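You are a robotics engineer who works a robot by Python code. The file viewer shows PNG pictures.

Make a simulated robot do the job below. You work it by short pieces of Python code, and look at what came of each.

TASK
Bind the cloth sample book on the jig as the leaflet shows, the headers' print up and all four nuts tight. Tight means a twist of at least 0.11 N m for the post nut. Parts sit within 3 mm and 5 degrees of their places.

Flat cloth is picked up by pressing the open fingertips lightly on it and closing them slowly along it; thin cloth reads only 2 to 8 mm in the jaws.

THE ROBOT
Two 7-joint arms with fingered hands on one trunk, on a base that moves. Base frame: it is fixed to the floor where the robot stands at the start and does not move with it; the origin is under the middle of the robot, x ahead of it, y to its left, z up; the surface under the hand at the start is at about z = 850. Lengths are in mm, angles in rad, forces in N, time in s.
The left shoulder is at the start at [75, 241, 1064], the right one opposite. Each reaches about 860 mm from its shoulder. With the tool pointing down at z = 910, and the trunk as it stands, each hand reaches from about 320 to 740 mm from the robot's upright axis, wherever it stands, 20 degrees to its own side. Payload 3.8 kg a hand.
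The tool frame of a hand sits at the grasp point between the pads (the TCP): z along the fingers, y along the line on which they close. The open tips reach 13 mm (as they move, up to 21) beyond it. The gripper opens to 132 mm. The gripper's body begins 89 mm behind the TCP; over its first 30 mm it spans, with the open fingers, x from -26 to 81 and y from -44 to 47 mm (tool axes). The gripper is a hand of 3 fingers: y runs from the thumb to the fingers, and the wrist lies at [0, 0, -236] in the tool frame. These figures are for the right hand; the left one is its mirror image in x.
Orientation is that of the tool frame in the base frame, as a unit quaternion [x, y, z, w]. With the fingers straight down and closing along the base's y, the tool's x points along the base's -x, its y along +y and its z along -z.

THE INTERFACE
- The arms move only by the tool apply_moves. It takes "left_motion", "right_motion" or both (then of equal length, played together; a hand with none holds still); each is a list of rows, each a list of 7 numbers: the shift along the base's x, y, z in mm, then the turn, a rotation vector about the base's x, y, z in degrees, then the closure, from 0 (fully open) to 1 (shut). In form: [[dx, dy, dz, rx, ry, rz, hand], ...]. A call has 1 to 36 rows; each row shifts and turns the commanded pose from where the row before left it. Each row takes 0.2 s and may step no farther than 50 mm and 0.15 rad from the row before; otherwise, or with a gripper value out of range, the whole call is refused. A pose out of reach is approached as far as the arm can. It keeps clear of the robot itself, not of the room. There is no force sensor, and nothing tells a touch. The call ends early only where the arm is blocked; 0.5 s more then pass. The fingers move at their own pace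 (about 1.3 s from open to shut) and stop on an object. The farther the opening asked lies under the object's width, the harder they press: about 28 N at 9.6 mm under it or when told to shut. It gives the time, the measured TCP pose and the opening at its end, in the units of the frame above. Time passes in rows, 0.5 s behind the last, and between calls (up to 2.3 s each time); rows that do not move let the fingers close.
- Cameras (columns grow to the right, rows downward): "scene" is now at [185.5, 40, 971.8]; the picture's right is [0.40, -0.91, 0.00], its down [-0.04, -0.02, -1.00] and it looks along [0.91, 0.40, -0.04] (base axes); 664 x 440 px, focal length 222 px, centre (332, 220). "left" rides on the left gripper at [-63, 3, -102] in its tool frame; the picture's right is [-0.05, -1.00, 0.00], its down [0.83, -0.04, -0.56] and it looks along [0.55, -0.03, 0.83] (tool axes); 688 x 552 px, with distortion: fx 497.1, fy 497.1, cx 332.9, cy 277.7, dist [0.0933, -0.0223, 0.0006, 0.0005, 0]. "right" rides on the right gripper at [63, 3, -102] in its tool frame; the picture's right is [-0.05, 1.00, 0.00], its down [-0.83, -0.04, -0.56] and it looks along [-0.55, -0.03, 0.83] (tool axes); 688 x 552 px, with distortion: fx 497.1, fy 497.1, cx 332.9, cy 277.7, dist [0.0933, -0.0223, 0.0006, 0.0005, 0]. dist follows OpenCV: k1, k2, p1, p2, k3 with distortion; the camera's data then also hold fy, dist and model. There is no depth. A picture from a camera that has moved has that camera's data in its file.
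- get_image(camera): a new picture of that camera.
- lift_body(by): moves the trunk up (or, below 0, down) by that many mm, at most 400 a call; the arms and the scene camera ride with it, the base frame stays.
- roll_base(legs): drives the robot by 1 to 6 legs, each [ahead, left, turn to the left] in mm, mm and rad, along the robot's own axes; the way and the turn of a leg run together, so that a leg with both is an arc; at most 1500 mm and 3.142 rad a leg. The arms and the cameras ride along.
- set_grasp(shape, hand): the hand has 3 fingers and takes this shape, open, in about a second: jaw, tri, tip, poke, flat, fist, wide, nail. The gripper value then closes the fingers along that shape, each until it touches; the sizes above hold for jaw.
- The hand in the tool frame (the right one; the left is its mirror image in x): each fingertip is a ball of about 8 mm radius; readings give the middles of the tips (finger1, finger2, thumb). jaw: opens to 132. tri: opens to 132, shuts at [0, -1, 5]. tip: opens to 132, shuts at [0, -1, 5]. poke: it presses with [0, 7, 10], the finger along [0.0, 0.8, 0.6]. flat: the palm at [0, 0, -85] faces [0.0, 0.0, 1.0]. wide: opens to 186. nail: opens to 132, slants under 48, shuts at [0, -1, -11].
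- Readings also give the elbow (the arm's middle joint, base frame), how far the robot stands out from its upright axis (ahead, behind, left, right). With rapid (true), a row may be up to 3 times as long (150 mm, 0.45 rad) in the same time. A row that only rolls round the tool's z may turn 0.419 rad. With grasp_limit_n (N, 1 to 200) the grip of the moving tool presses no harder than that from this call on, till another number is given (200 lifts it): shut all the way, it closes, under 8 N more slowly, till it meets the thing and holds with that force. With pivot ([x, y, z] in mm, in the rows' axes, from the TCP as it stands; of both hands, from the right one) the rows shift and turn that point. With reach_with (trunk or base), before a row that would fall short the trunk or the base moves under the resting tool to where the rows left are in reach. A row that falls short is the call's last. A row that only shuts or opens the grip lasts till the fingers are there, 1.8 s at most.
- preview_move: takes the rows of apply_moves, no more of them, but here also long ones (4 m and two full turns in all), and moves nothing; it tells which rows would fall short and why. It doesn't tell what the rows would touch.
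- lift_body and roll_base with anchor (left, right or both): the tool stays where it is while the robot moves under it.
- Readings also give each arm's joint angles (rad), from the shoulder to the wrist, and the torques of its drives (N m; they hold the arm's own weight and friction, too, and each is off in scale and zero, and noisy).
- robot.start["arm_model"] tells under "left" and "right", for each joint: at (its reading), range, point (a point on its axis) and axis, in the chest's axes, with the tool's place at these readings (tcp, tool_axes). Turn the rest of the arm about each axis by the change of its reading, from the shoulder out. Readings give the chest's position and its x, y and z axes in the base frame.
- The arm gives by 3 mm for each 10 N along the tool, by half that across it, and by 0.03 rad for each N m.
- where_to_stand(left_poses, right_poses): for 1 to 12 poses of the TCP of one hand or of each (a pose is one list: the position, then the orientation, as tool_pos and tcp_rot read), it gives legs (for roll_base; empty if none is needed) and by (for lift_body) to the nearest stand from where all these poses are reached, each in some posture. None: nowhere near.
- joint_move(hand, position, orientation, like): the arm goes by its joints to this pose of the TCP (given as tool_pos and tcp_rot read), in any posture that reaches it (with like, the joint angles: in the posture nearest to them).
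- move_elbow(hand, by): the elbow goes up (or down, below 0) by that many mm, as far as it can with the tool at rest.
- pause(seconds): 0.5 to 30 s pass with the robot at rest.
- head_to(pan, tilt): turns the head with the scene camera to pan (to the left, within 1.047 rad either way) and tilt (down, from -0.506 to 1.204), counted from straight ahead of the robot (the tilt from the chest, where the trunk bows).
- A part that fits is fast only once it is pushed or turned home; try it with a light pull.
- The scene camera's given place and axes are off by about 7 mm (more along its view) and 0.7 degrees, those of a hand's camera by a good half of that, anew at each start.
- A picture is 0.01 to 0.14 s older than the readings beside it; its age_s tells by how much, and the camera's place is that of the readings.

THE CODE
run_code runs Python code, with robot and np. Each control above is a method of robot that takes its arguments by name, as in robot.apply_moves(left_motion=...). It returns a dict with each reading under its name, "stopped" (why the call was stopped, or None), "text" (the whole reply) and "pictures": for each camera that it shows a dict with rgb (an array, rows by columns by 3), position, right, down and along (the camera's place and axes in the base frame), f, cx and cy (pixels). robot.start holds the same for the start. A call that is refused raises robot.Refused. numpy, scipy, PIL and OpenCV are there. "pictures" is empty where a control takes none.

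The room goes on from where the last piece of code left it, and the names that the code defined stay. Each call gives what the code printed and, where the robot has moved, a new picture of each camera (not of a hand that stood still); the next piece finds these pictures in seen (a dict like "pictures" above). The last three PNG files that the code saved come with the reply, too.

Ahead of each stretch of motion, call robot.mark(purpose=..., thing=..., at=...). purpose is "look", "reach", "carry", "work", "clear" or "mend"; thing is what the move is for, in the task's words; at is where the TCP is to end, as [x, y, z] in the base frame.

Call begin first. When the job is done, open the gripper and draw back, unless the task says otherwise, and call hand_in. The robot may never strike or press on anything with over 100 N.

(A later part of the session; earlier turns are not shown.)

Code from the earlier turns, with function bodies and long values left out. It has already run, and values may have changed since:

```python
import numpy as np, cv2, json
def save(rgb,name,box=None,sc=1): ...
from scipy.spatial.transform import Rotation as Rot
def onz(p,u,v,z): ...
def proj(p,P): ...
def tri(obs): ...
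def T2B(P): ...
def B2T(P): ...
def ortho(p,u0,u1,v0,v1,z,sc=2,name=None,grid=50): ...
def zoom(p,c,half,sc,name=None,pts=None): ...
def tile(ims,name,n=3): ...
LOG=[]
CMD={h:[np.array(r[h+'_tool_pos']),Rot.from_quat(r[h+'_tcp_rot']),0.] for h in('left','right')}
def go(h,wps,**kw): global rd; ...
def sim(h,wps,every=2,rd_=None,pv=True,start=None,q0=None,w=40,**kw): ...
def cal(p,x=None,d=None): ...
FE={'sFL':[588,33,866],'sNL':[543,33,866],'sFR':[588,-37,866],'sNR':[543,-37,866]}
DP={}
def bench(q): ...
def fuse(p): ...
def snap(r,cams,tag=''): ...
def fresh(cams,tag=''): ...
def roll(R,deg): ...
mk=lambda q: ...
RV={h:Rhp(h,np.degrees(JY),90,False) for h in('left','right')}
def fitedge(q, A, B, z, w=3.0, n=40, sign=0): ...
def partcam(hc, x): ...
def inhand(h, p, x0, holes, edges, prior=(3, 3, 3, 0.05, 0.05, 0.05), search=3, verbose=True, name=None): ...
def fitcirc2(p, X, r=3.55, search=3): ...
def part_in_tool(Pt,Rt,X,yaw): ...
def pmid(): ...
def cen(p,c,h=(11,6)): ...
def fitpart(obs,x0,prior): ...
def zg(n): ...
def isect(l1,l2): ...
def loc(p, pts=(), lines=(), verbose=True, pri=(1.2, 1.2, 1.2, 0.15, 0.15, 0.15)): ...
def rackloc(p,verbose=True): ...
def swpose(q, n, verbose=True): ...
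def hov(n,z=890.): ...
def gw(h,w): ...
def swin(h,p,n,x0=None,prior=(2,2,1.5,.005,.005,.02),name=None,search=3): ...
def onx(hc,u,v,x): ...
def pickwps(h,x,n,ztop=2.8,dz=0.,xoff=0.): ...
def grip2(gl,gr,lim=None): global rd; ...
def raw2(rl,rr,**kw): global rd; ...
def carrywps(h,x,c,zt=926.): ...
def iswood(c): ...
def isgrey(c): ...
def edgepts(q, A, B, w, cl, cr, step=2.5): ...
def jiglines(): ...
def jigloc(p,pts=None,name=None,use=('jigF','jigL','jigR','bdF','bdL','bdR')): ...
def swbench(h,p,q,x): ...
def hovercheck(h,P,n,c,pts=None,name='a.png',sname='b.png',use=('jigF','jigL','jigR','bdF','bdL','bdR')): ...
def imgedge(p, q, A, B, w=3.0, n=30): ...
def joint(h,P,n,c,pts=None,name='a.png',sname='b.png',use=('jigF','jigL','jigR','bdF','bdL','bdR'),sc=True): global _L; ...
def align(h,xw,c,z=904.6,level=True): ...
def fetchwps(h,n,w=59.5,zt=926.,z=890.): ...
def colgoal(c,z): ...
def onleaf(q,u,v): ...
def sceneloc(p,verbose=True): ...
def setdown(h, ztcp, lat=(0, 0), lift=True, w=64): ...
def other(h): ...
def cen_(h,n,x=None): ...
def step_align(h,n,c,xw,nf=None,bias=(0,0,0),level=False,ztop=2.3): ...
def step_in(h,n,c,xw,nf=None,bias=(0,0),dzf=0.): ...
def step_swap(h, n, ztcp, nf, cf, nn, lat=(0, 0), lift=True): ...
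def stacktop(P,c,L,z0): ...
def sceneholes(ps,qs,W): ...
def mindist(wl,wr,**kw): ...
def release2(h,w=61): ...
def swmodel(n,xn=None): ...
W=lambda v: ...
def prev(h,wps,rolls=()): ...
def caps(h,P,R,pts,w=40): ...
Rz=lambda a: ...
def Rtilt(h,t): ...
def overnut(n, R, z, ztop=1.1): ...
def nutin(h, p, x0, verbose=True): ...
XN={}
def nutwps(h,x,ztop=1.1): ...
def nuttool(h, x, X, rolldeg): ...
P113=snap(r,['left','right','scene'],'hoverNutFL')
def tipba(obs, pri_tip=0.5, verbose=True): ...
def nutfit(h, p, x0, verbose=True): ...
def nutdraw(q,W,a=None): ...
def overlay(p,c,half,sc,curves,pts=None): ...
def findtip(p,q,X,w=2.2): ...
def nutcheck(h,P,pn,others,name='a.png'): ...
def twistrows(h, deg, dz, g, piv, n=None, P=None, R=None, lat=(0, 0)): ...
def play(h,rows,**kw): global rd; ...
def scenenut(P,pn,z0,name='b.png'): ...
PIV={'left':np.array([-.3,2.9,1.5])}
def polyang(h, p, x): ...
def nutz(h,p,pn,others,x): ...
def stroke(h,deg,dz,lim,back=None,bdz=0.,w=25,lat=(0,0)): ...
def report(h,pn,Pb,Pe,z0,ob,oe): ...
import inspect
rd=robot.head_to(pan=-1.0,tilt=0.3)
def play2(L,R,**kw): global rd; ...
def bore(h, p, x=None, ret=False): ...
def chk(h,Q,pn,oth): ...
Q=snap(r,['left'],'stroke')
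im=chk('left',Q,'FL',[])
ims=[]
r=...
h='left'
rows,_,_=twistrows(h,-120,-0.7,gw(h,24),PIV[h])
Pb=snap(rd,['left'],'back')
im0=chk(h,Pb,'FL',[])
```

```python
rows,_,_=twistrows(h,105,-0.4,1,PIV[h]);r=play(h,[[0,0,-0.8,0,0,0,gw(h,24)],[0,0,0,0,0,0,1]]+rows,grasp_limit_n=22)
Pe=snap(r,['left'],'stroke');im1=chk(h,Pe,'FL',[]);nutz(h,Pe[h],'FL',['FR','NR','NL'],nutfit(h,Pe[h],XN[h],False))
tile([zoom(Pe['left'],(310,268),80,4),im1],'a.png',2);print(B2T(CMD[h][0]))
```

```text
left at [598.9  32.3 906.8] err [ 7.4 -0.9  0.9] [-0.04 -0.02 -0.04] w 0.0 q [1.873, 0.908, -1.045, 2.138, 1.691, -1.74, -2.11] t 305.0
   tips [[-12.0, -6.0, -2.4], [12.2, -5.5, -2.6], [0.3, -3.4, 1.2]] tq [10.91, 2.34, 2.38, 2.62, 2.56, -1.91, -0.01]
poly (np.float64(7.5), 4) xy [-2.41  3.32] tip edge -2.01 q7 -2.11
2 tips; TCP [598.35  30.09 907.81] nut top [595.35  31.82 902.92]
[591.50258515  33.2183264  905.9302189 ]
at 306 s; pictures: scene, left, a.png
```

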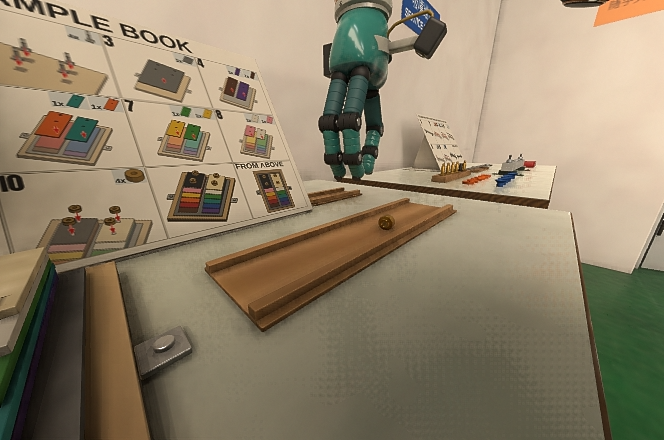

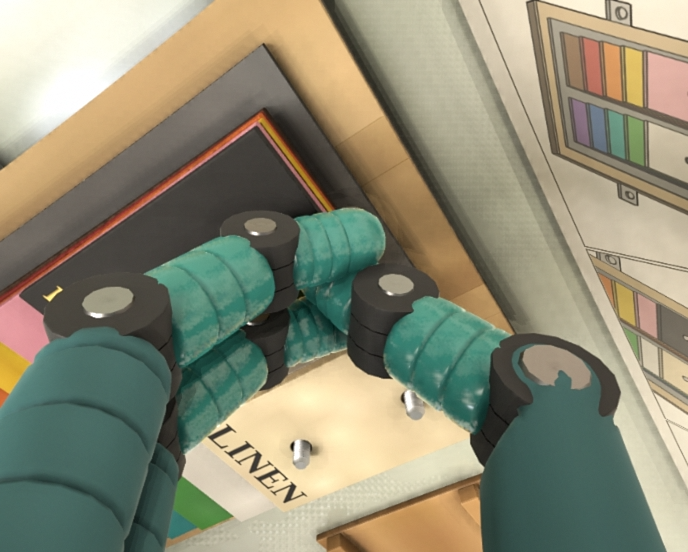

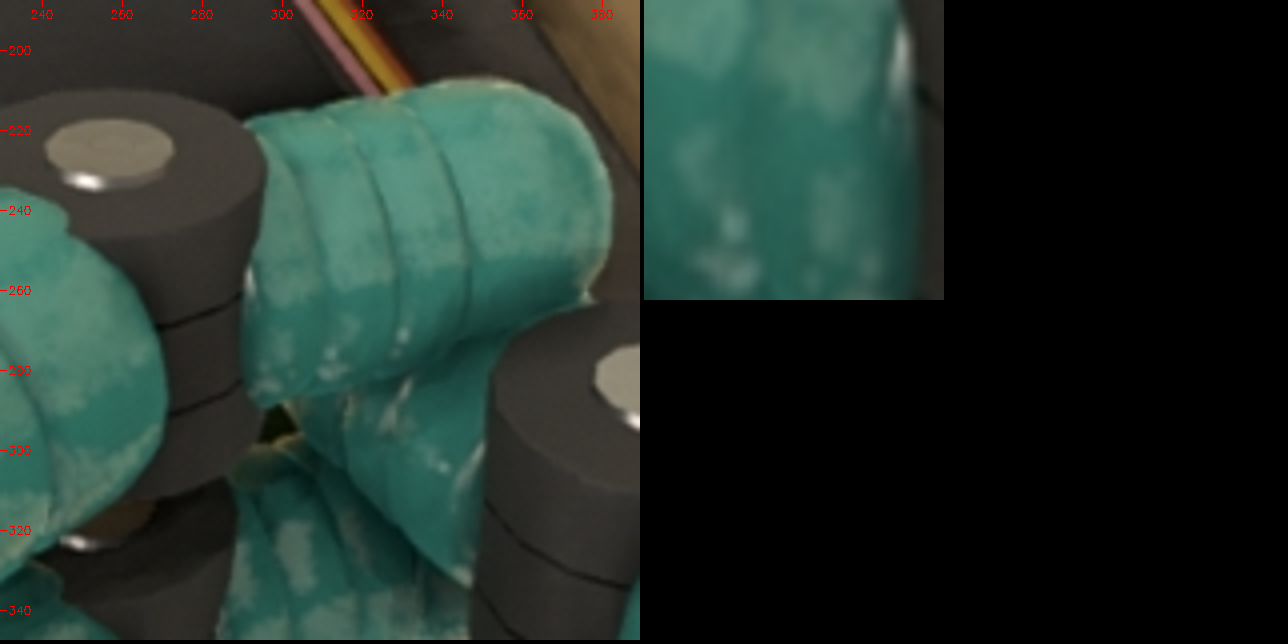

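```python
r=play(h,[[0,0,1.0,0,0,0,gw(h,14)],[0,0,0,0,0,0,gw(h,24)]])
Pb=snap(r,['left'],'open');im0=chk(h,Pb,'FL',[]);nutz(h,Pb[h],'FL',['FR','NR','NL'],nutfit(h,Pb[h],XN[h],False))
tile([zoom(Pb['left'],(310,268),80,4),im0],'a.png',2);print(B2T(CMD[h][0]))
```

```text
left at [605.4  24.4 910.5] err [13.9 -8.8  3.6] [-0.88 -0.85 -0.04] w 24.6 q [1.88, 0.902, -1.038, 2.126, 1.682, -1.733, -2.117] t 310.2
   tips [[-11.6, 8.2, 0.0], [12.5, 11.3, 1.0], [-0.1, -22.1, 4.1]] tq [6.11, 3.54, -1.48, 5.99, 5.82, -6.04, -0.08]
poly (np.float64(17.2), 16) xy [1.25 1.28] tip edge -1.86 q7 -2.117
2 tips; TCP [606.21  24.37 912.69] nut top [605.22  25.22 914.12]
[591.50258515  33.2183264  906.9302189 ]
at 310 s; pictures: scene, left, a.png
```

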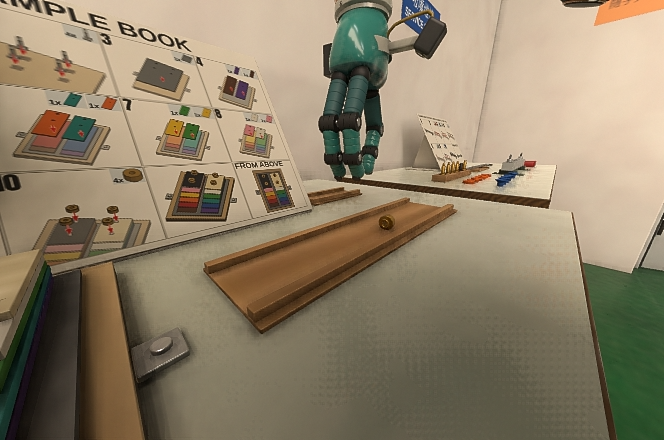

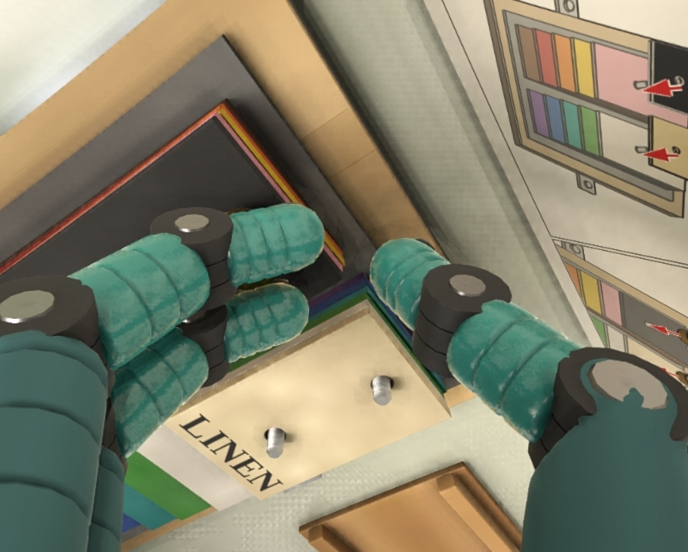

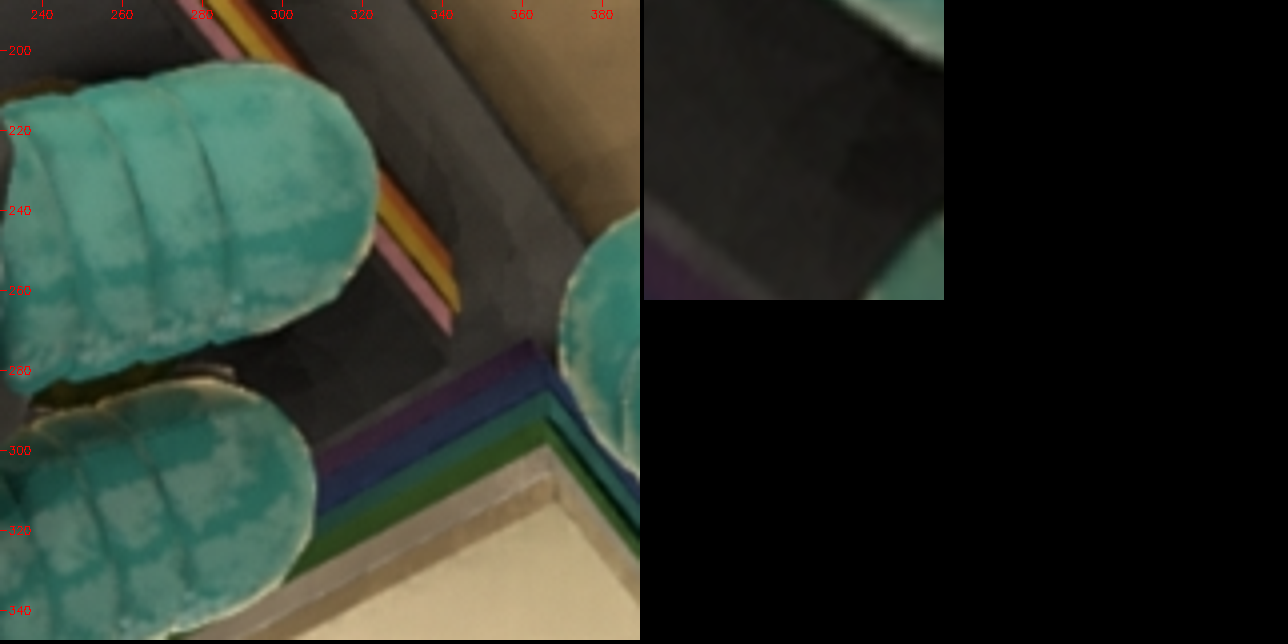

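```python
robot.mark(purpose='mend',thing='post nut (far left): freeing the fingers hooked on it',at=[float(v) for v in CMD['left'][0]+[0,0,19]])
g=gw(h,24)
rows=[list(map(float,np.r_[T2B(d),0,0,0,g])) for d in([14,-9,6],[3,-2,10],[-7,5,4],[-10,6,-1])]
r=play(h,rows)
Pb=snap(r,['left'],'freed');save(Pb['left']['rgb'],'a.png',sc=1.5);print(B2T(CMD[h][0]))
```

```text
left at [592.5  34.3 925.6] err [ 1.   1.1 -0.3] [ 0.3   0.07 -0.04] w 27.8 q [1.962, 0.941, -1.087, 2.14, 1.766, -1.71, -2.112] t 311.5
   tips [[-11.9, 23.7, 5.0], [11.8, 23.0, 5.1], [-0.1, -22.1, 4.1]] tq [13.1, 2.63, 4.51, -0.98, 0.0, -0.15, -0.05]
[591.50258515  33.2183264  925.9302189 ]
at 312 s; pictures: scene, left, a.png
```

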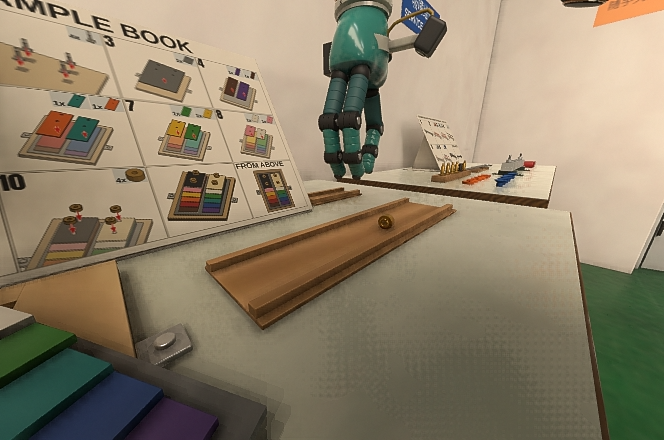

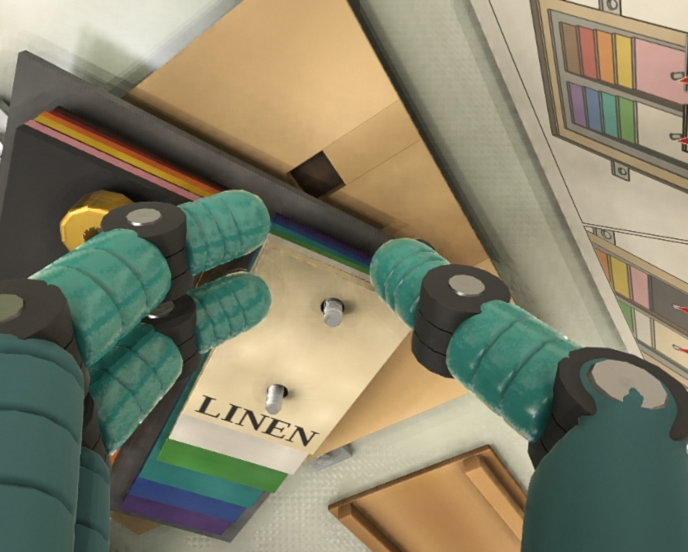

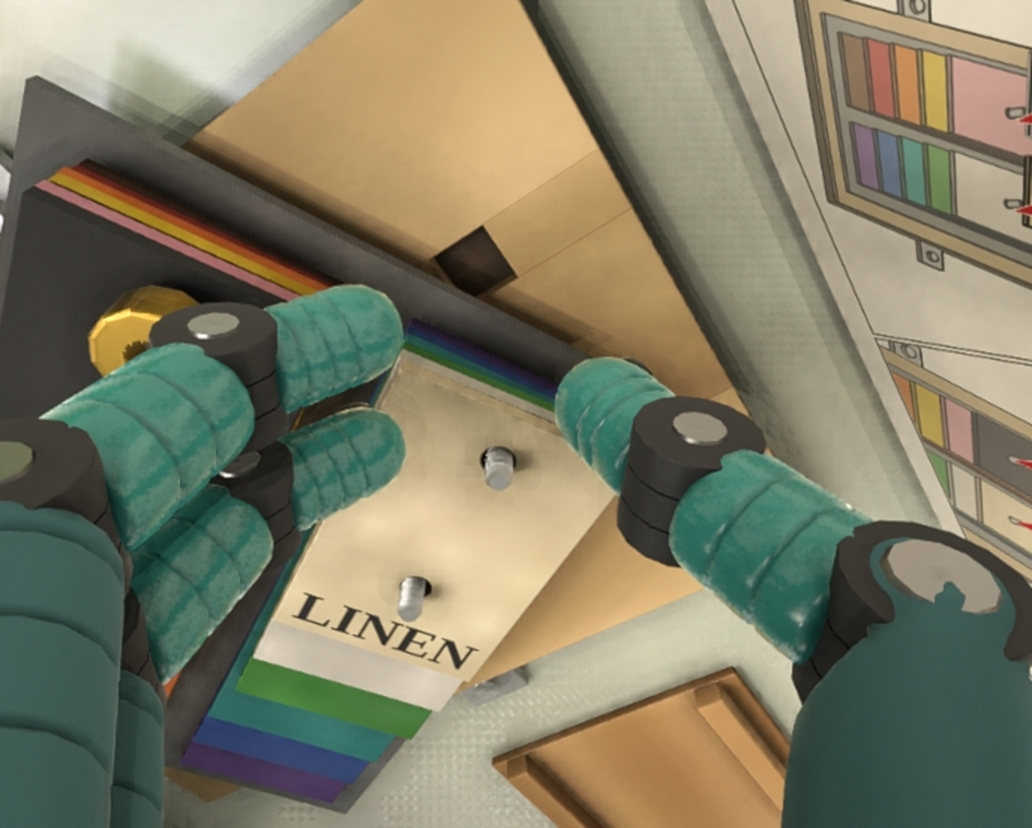

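```python
robot.mark(purpose='look',thing='the sample book, shifted on the jig',at=[float(v) for v in rd['left_tool_pos']])
rd=robot.head_to(pan=0.0,tilt=0.45)
P=fresh(['scene','left'],'shifted');save(P['scene']['rgb'],'a.png',sc=2)
print(sorted(FE.keys()))
for k in sorted(FE):
    if not k.startswith(('lf','tb')): print(k,np.round(FE[k],1))
```

```text
['bdFL', 'bdFR', 'blackF', 'blackN', 'blueF', 'blueN', 'boardA', 'boardB', 'boardC', 'boardD', 'brownF', 'brownN', 'creamF', 'creamN', 'greenF', 'greenN', 'headA', 'headB', 'headL', 'headR', 'jigFL', 'jigFR', 'nutL1', 'nutL2', 'nutR1', 'nutR2', 'orangeF', 'orangeN', 'pinkF', 'pinkN', 'ptFL', 'ptFR', 'ptNL', 'ptNR', 'purpleF', 'purpleN', 'redF', 'redN', 'sFL', 'sFR', 'sNL', 'sNR', 'tealF', 'tealN', 'tipA', 'tipB', 'tipL', 'tipR', 'whiteF', 'whiteN', 'yellowF', 'yellowN']
bdFL [612.1  74.6 867.6]
bdFR [611.9 -74.8 867.6]
blackF [ 752.7 -411.8  865.3]
blackN [ 707.7 -411.7  865.3]
blueF [ 592.  -253.2  865.5]
blueN [ 547.  -253.   865.5]
boardA [759.5 433.9 864.9]
boardB [689.2 434.1 864.9]
boardC [759.7 479.1 864.9]
boardD [689.3 479.2 864.9]
brownF [604.2 254.9 865.5]
brownN [559.2 255.  865.5]
creamF [ 752.6 -487.9  865.3]
creamN [ 707.6 -487.8  865.3]
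greenF [571.  178.9 865.5]
greenN [526.  179.1 865.5]
headA [947.2 -27.9 853. ]
headB [912.8  54.8 853. ]
headL [384.9 297.3 853. ]
headR [ 369.4 -375.6  853. ]
jigFL [628.   89.9 863.7]
jigFR [627.5 -89.5 863.7]
nutL1 [888.5 199.  863.8]
nutL2 [919.9 301.1 863.8]
nutR1 [ 897.7 -454.2  863.8]
nutR2 [ 893.9 -404.8  863.8]
orangeF [ 580.2 -481.2  865.5]
orangeN [ 535.2 -481.   865.5]
pinkF [ 559.3 -329.2  865.5]
pinkN [ 514.3 -328.8  865.5]
ptFL [590.8  35.5 900.4]
ptFR [591.3 -34.8 900.4]
ptNL [545.8  35.8 900.4]
ptNR [546.4 -34.5 900.4]
purpleF [ 602.5 -405.2  865.5]
purpleN [ 557.5 -405.1  865.5]
redF [593.7 406.8 865.5]
redN [548.7 406.9 865.5]
sFL [591.3  35.7 863.7]
sFR [591.1 -34.3 863.7]
sNL [546.2  35.8 863.7]
sNR [546.  -34.2 863.7]
tealF [583.  482.8 865.5]
tealN [538.  482.7 865.5]
tipA [947.3 -28.1 890. ]
tipB [912.7  55.  890. ]
tipL [384.9 297.3 890. ]
tipR [ 369.6 -375.3  890. ]
whiteF [560.5 330.9 865.5]
whiteN [515.5 330.4 865.5]
yellowF [ 570.2 -177.   865.5]
yellowN [ 525.2 -176.9  865.5]
at 314 s; pictures: scene, a.png
```

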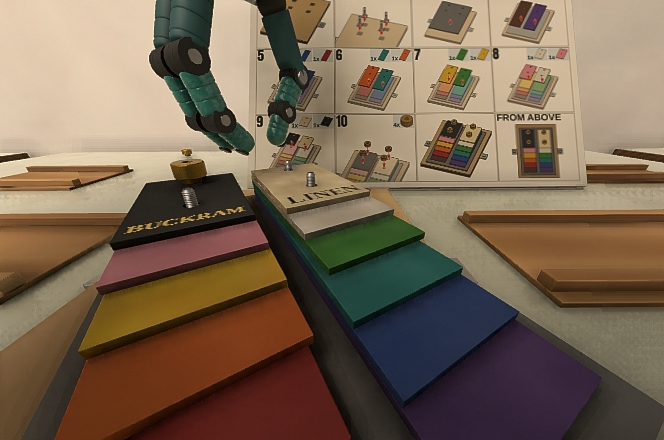

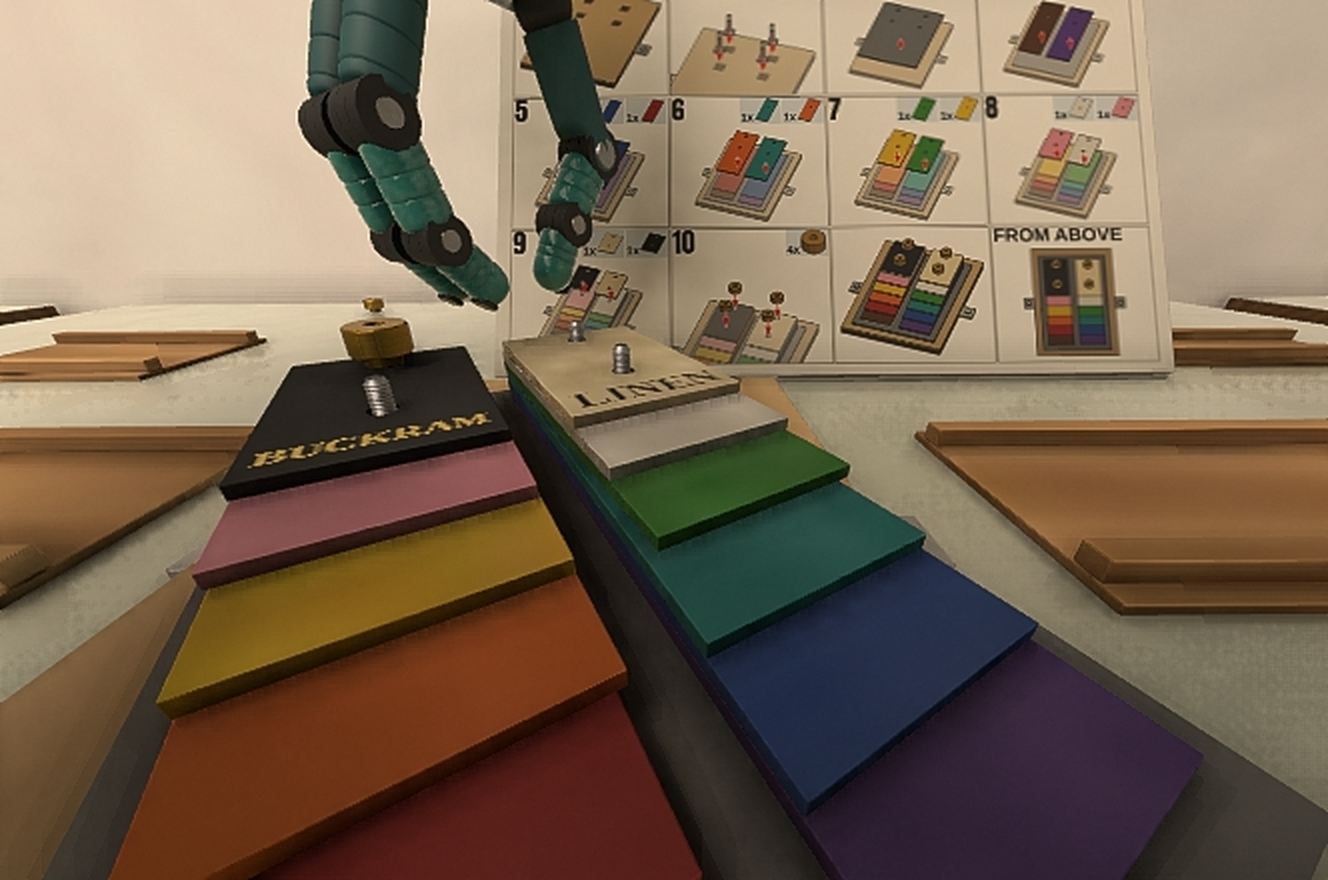

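```python
tile([LOG[i]['rgb'] for i in(17,20,28,31)],'a.png',2)
tile([LOG[i]['rgb'] for i in(86,94,93,106)],'b.png',2)
import types
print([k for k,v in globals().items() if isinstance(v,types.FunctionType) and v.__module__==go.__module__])
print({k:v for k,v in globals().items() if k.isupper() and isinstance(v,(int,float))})
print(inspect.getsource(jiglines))
```

```text
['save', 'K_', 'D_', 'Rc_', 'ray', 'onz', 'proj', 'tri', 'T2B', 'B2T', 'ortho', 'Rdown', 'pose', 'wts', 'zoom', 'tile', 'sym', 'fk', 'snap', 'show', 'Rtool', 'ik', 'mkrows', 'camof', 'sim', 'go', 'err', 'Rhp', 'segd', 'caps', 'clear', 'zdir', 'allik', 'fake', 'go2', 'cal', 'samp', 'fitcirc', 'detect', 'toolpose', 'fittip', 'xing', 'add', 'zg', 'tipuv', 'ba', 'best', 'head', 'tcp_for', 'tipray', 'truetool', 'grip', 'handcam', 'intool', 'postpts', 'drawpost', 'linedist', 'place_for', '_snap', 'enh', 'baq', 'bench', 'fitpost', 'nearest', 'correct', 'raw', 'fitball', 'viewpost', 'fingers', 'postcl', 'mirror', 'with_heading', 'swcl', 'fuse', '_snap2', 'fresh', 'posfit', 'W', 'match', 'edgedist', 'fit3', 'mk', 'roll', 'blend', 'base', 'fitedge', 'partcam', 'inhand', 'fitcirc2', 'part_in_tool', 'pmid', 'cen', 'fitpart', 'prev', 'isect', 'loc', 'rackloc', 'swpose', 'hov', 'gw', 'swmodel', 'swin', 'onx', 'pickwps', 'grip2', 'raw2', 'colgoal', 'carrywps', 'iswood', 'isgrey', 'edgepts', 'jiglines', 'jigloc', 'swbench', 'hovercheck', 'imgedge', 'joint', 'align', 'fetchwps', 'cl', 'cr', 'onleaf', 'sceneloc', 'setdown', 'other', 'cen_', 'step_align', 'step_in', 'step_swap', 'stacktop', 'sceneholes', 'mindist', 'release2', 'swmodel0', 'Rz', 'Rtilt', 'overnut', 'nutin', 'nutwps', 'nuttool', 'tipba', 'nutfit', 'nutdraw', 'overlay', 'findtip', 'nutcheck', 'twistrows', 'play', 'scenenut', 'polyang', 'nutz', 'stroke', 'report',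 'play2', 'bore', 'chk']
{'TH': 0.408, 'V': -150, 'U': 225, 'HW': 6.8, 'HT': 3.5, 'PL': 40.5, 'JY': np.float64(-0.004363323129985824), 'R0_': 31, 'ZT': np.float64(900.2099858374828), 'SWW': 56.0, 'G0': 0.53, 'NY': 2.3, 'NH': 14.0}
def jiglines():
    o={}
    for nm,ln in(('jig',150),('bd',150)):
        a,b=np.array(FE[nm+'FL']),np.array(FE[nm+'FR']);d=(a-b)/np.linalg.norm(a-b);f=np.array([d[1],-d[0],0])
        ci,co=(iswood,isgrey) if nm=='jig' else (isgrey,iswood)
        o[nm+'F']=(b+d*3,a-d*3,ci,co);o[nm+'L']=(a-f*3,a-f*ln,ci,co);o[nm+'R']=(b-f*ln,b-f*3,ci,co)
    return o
at 314 s; pictures: a.png, b.png
```

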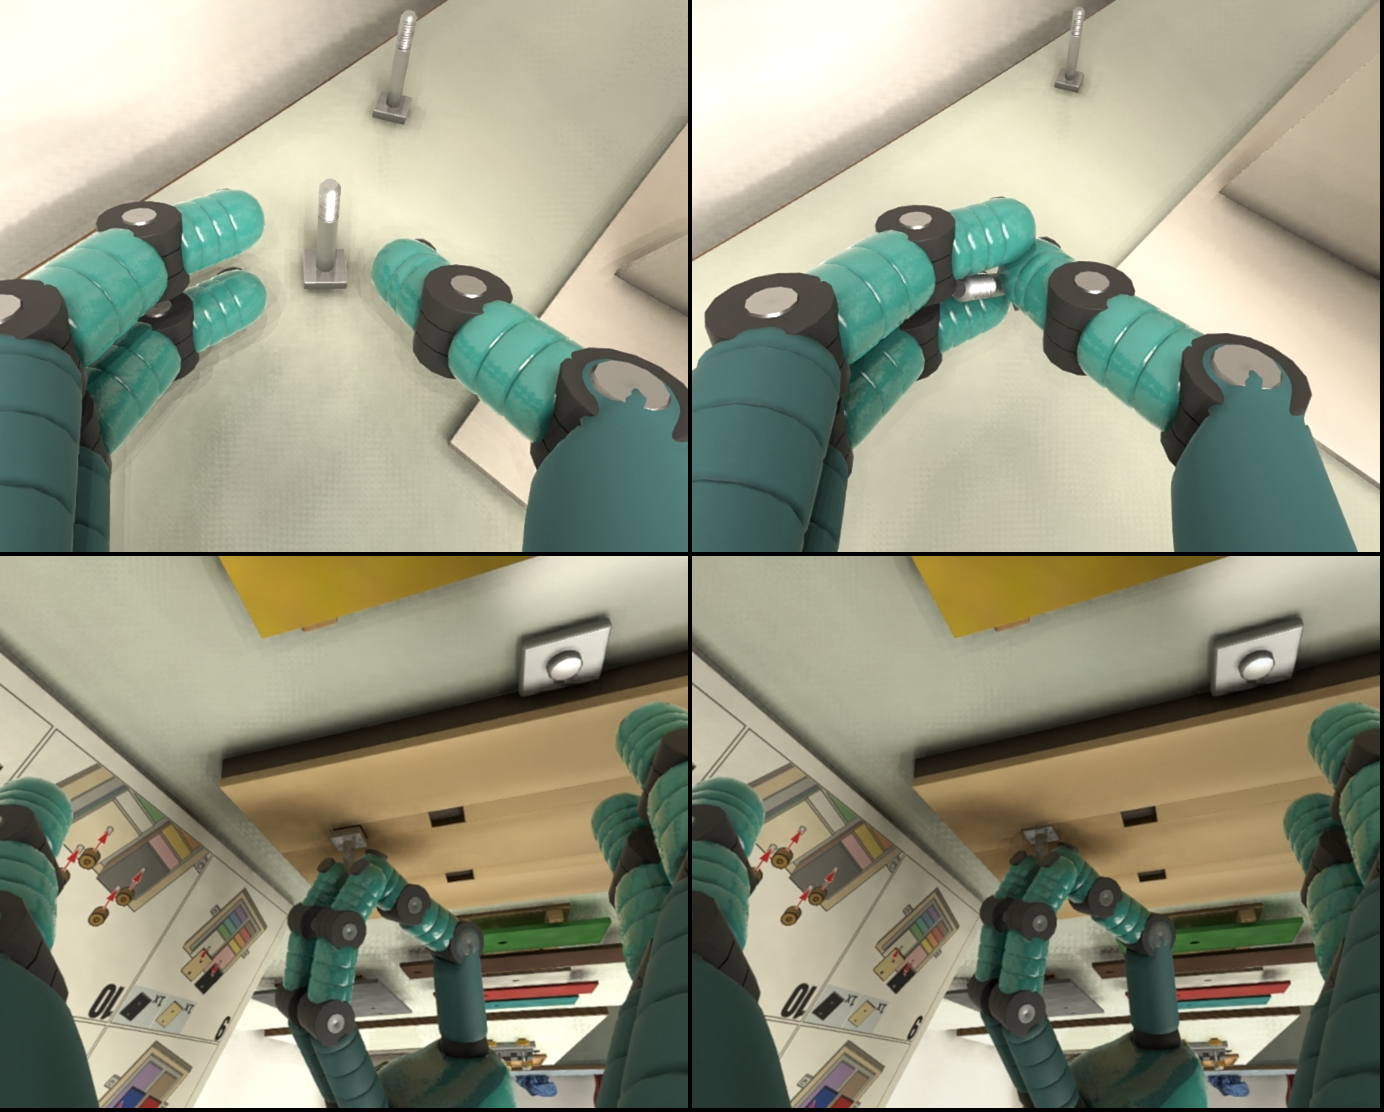

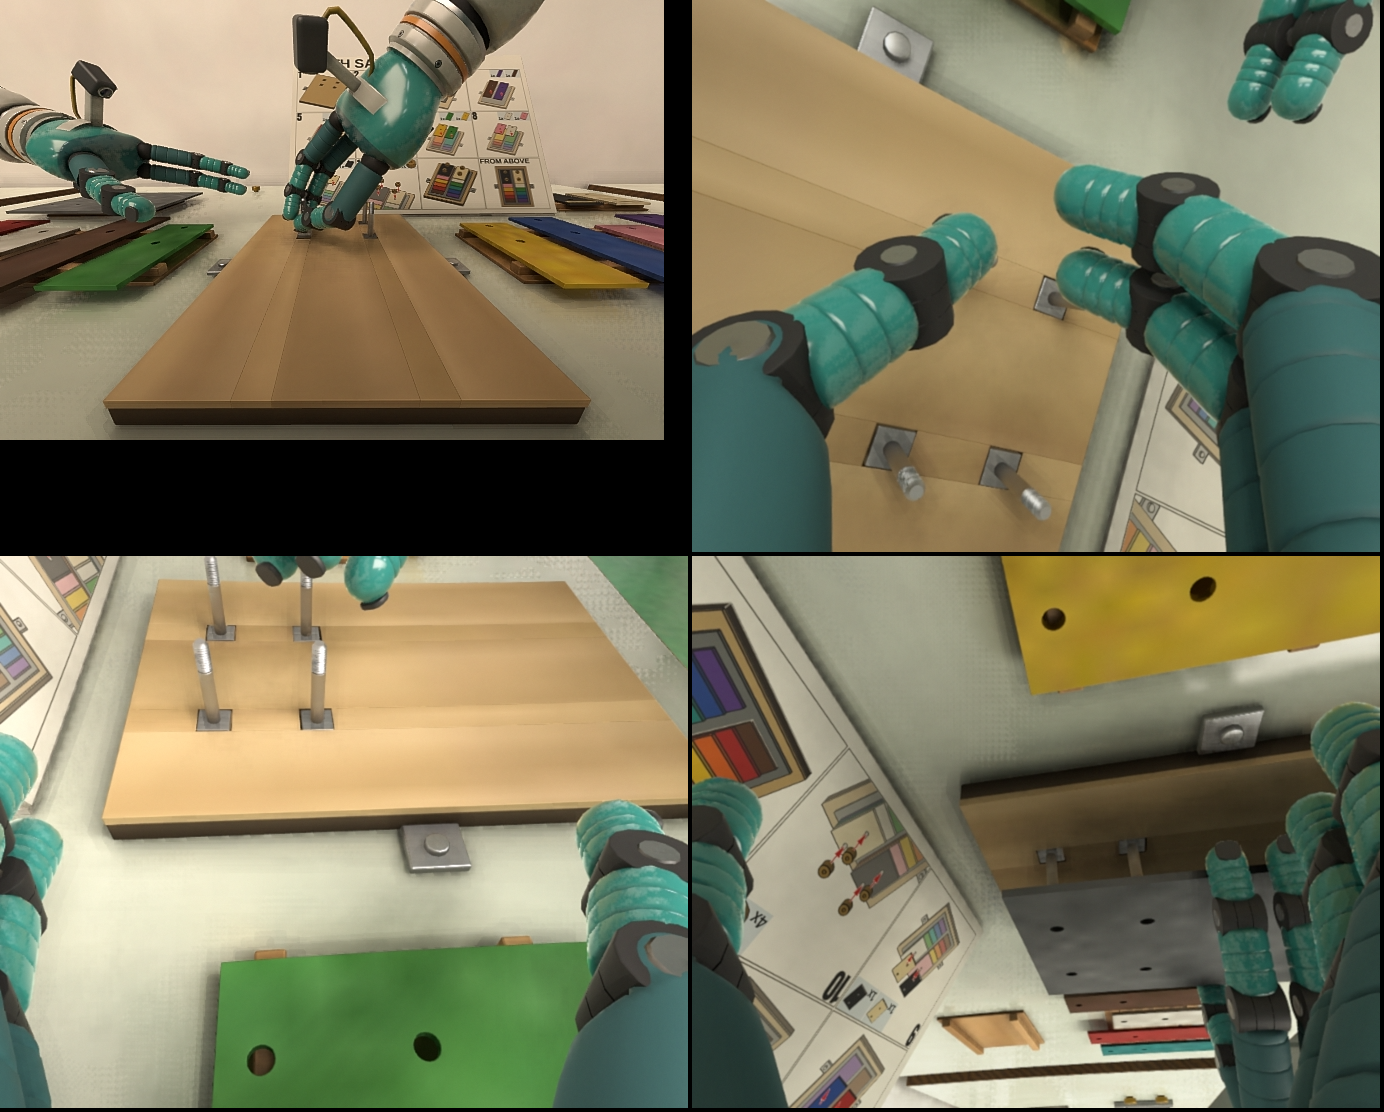

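```python
pl=P['left'];ps=P['scene']
ql=jigloc(pl,None,'a.png',('jigF','jigL','jigR'))
ortho(ql,430,660,-110,130,863.7,4,'b.png',grid=20)
tile([zoom(pl,(333,312),24,10),zoom(pl,(275,400),24,10),zoom(pl,(100,222),48,5),zoom(ps,(288,166),16,15),zoom(ps,(311,180),16,15),zoom(ps,(188,180),32,7)],'c.png',3)
for i in(99,101,103): r=LOG[i]['rd'];print(B2T(r['left_tool_pos']),r['left_fingertips'],r['left_grip_width'],r['left_tcp_rot'])
```

```text
loc left 0 pts 2 lines d [ 0.31 -0.41 -0.07  0.04  0.03  0.02] res [ 0.3 -0.3 -0.3  0.3]
[('jigF', 7), ('jigR', 34)]
[724.63940736 391.30120023 885.1       ] [[-12.3, 88.0, -4.2], [11.6, 89.6, -5.1], [0.3, -91.4, -6.9]] 164.5 [0.549, 0.836, -0.002, 0.003]
[724.99413708 391.36575118 863.        ] [[-11.9, 81.3, 1.2], [11.8, 81.0, 1.2], [0.8, -83.3, -1.1]] 149.1 [0.55, 0.835, -0.002, 0.003]
[724.49076727 389.94919944 878.4       ] [[-11.8, 80.2, 2.0], [12.0, 79.5, 1.3], [-0.2, -83.1, 0.3]] 145.3 [0.55, 0.835, -0.003, 0.003]
at 314 s; pictures: a.png, b.png, c.png
```

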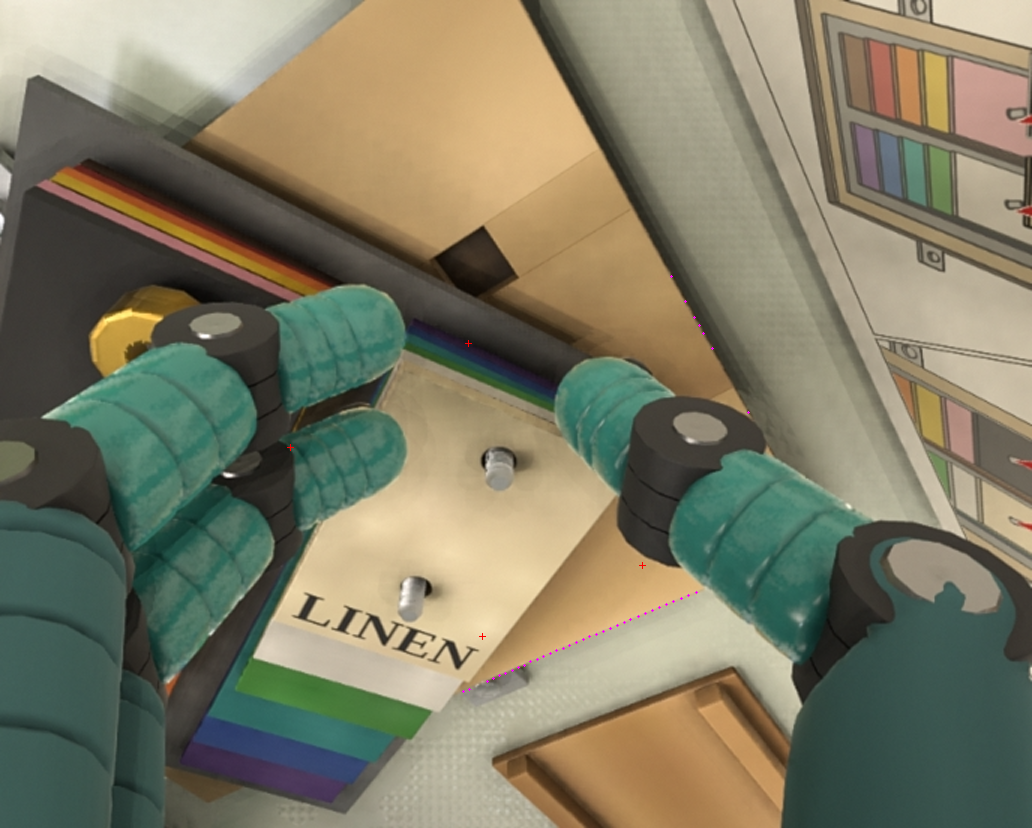

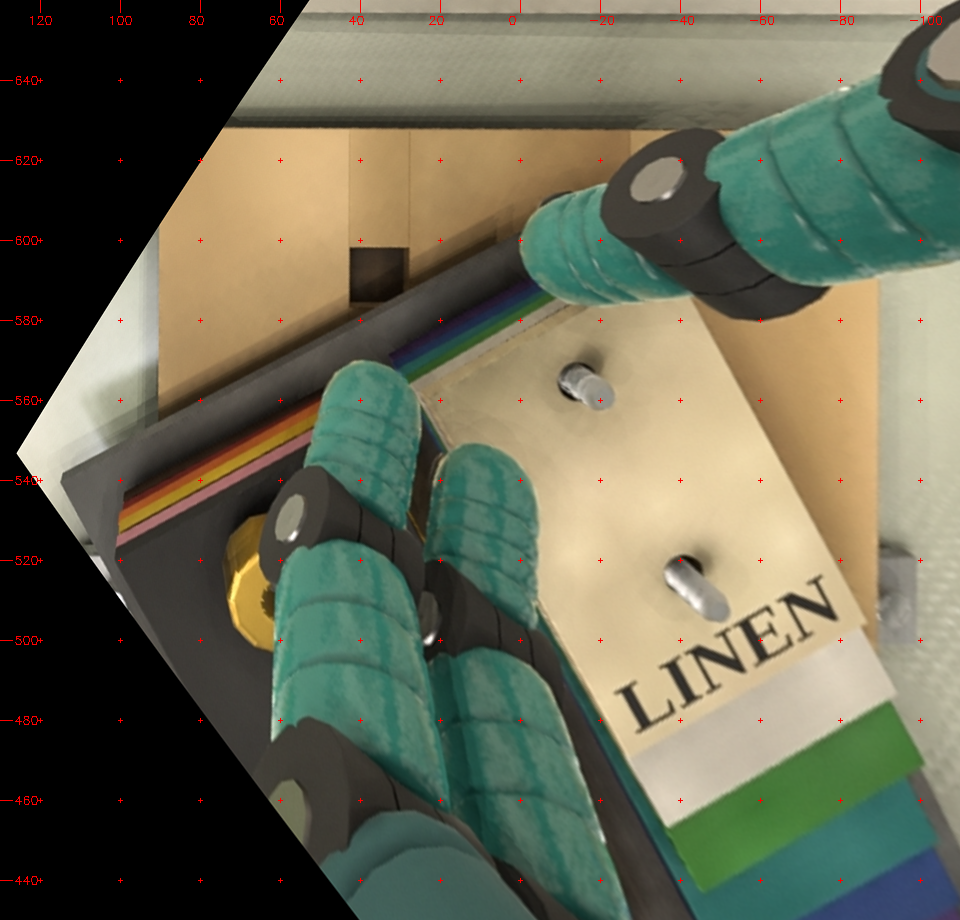

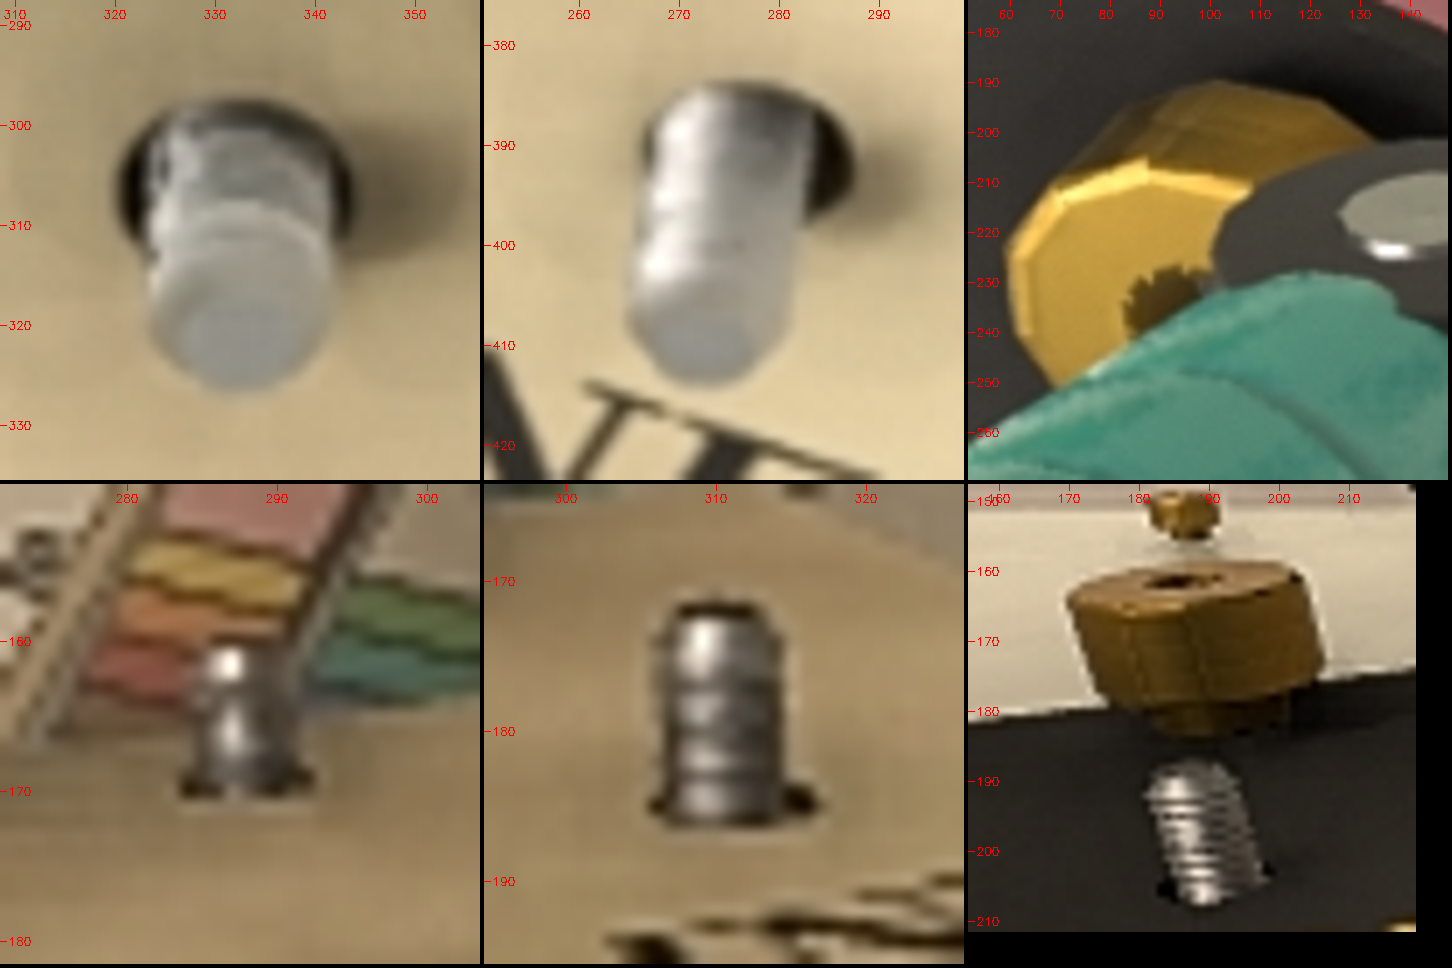

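```python
qlb=bench(ql);qs=bench(cal(ps,None,DP[P113['scene']['id']]))
for n,a,b in(('FR',(332.5,320.7),(287.3,160.3)),('NR',(272.2,409.3),(310.3,172)),('FLnut',(92.5,235),(186.3,161.3))):
    print(n,tri([(qlb,*a),(qs,*b)]),onz(qlb,*a,904.3 if n!='FLnut' else 909.2).round(1))
print('NL',onz(qs,186,188.5,904).round(1))
ortho(ql,330,660,-190,130,871,3,'a.png',grid=20)
ortho(cal(ps,None,DP[P113['scene']['id']]),400,660,-160,160,869,3,'b.png',grid=20)
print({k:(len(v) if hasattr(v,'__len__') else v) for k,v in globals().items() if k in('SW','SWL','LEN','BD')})
```

```text
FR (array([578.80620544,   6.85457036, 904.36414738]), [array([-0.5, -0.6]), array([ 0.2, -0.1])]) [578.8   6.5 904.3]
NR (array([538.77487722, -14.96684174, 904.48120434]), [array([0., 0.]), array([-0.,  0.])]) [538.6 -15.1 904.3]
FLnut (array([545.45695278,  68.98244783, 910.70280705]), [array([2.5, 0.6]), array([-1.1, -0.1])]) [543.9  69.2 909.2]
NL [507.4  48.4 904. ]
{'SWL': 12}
at 314 s; pictures: a.png, b.png
```

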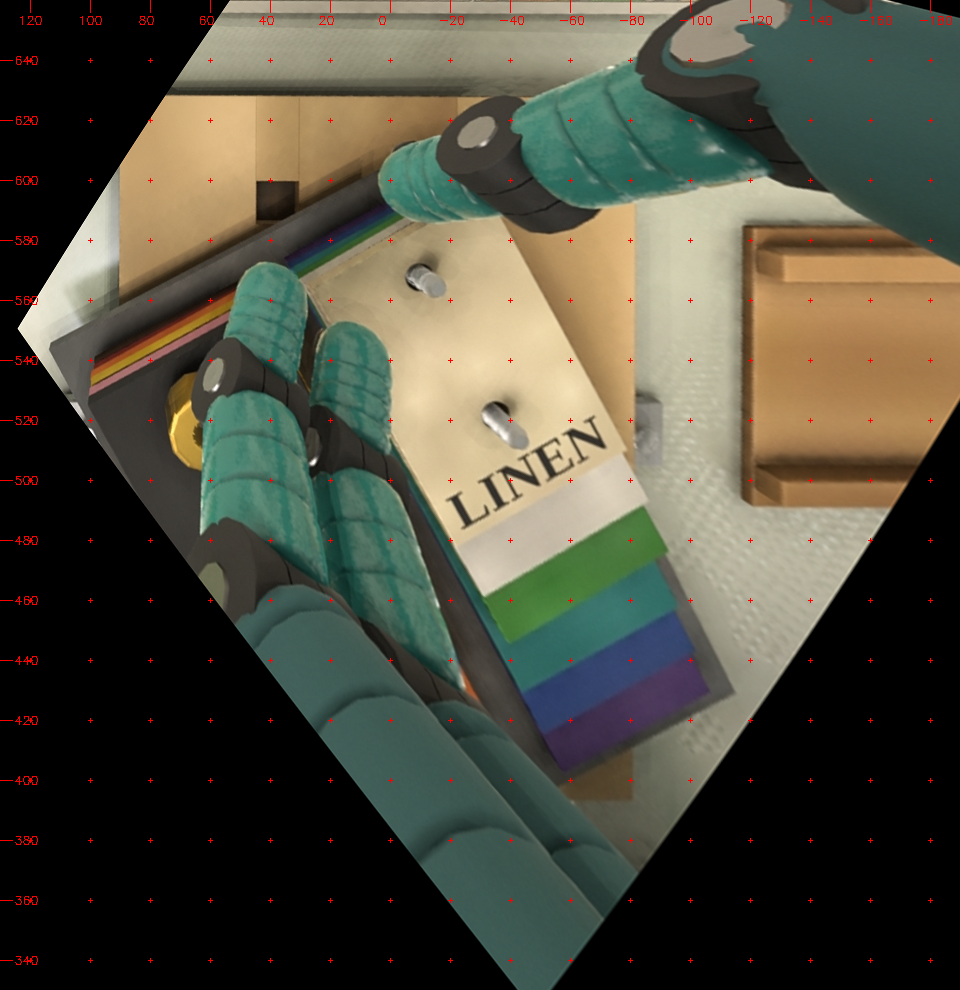

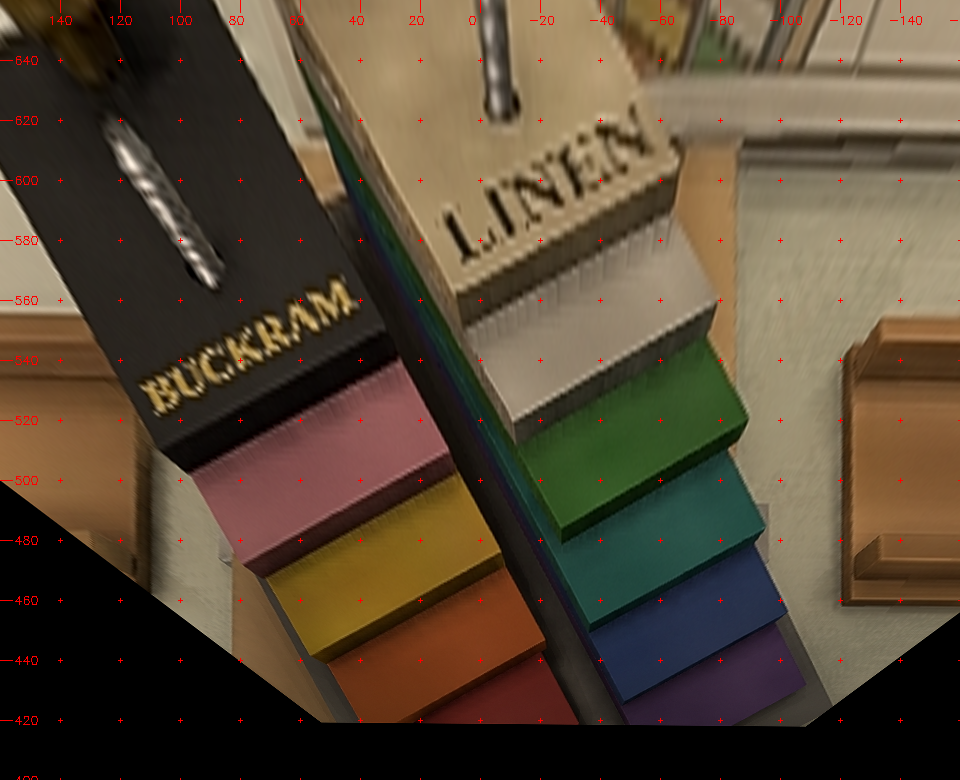

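```python
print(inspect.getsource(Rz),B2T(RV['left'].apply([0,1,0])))
print('corners',onz(qlb,22.5,51,873.3).round(1),onz(qlb,230.5,541.5,867.7).round(1))
def bookpt(B,u,v,z=0):
    # B=(cU,cV,deg): centre of the four posts and turn; (u,v) in the book's frame from that centre
    a=np.radians(B[2]);return np.array([B[0]+u*np.cos(a)-v*np.sin(a),B[1]+u*np.sin(a)+v*np.cos(a),z])
B0=np.array([542.5,27.3,27.5])
def Rbook(deg): return Rot.from_rotvec([0,0,np.radians(deg)])*Rot.from_rotvec(T2B([np.radians(-0.6),0,0]))*RV['left']
X=bookpt(B0,-22,-1,900);print(X,B2T(Rbook(0).apply([0,-83,0])))
Rc=CMD['left'][1];print(np.degrees((Rc*RV['left'].inv()).as_rotvec()))
wl=[((575,30,945),roll(RV['left'],70),gw('left',40)),((540,22,945),roll(RV['left'],5),gw('left',120)),(np.r_[X[:2],925],Rbook(B0[2]),gw('left',164)),(X,None,None,15)]
_=sim('left',wl,3,w=160,astep=.14)
```

```text
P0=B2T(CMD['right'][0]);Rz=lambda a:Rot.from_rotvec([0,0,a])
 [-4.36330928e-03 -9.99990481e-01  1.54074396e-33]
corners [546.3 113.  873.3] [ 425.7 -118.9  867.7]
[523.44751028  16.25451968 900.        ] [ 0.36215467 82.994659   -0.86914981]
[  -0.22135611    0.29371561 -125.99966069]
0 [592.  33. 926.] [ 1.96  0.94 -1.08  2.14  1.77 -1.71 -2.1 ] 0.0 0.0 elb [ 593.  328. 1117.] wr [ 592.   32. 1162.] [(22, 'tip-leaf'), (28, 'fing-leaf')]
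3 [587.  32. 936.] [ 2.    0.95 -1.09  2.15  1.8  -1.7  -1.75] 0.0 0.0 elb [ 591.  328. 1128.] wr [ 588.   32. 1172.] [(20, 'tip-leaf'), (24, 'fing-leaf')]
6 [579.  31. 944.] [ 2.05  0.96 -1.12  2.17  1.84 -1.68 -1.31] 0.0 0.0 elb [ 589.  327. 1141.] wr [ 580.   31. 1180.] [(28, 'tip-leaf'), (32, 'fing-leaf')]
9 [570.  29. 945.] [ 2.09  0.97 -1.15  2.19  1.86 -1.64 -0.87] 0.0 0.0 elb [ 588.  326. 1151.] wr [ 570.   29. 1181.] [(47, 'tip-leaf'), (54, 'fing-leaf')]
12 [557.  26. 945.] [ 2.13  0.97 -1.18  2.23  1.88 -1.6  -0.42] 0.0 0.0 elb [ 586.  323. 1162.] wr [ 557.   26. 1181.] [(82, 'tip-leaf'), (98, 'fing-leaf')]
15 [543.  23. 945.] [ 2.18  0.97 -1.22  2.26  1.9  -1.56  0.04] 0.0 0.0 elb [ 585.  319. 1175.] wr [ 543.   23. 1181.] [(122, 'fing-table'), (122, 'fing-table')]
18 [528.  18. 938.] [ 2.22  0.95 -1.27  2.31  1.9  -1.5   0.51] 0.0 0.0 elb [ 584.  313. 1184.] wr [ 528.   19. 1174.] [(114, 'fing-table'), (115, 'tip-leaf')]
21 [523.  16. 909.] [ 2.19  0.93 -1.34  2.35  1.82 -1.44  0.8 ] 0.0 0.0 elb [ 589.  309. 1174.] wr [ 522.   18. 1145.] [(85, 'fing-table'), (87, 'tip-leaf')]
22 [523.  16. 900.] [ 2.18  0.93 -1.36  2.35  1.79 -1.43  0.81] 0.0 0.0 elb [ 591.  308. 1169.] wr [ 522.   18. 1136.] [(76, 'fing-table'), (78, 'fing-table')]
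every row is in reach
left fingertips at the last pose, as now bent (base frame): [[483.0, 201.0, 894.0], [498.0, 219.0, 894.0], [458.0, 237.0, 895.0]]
at 314 s; pictures: scene
```

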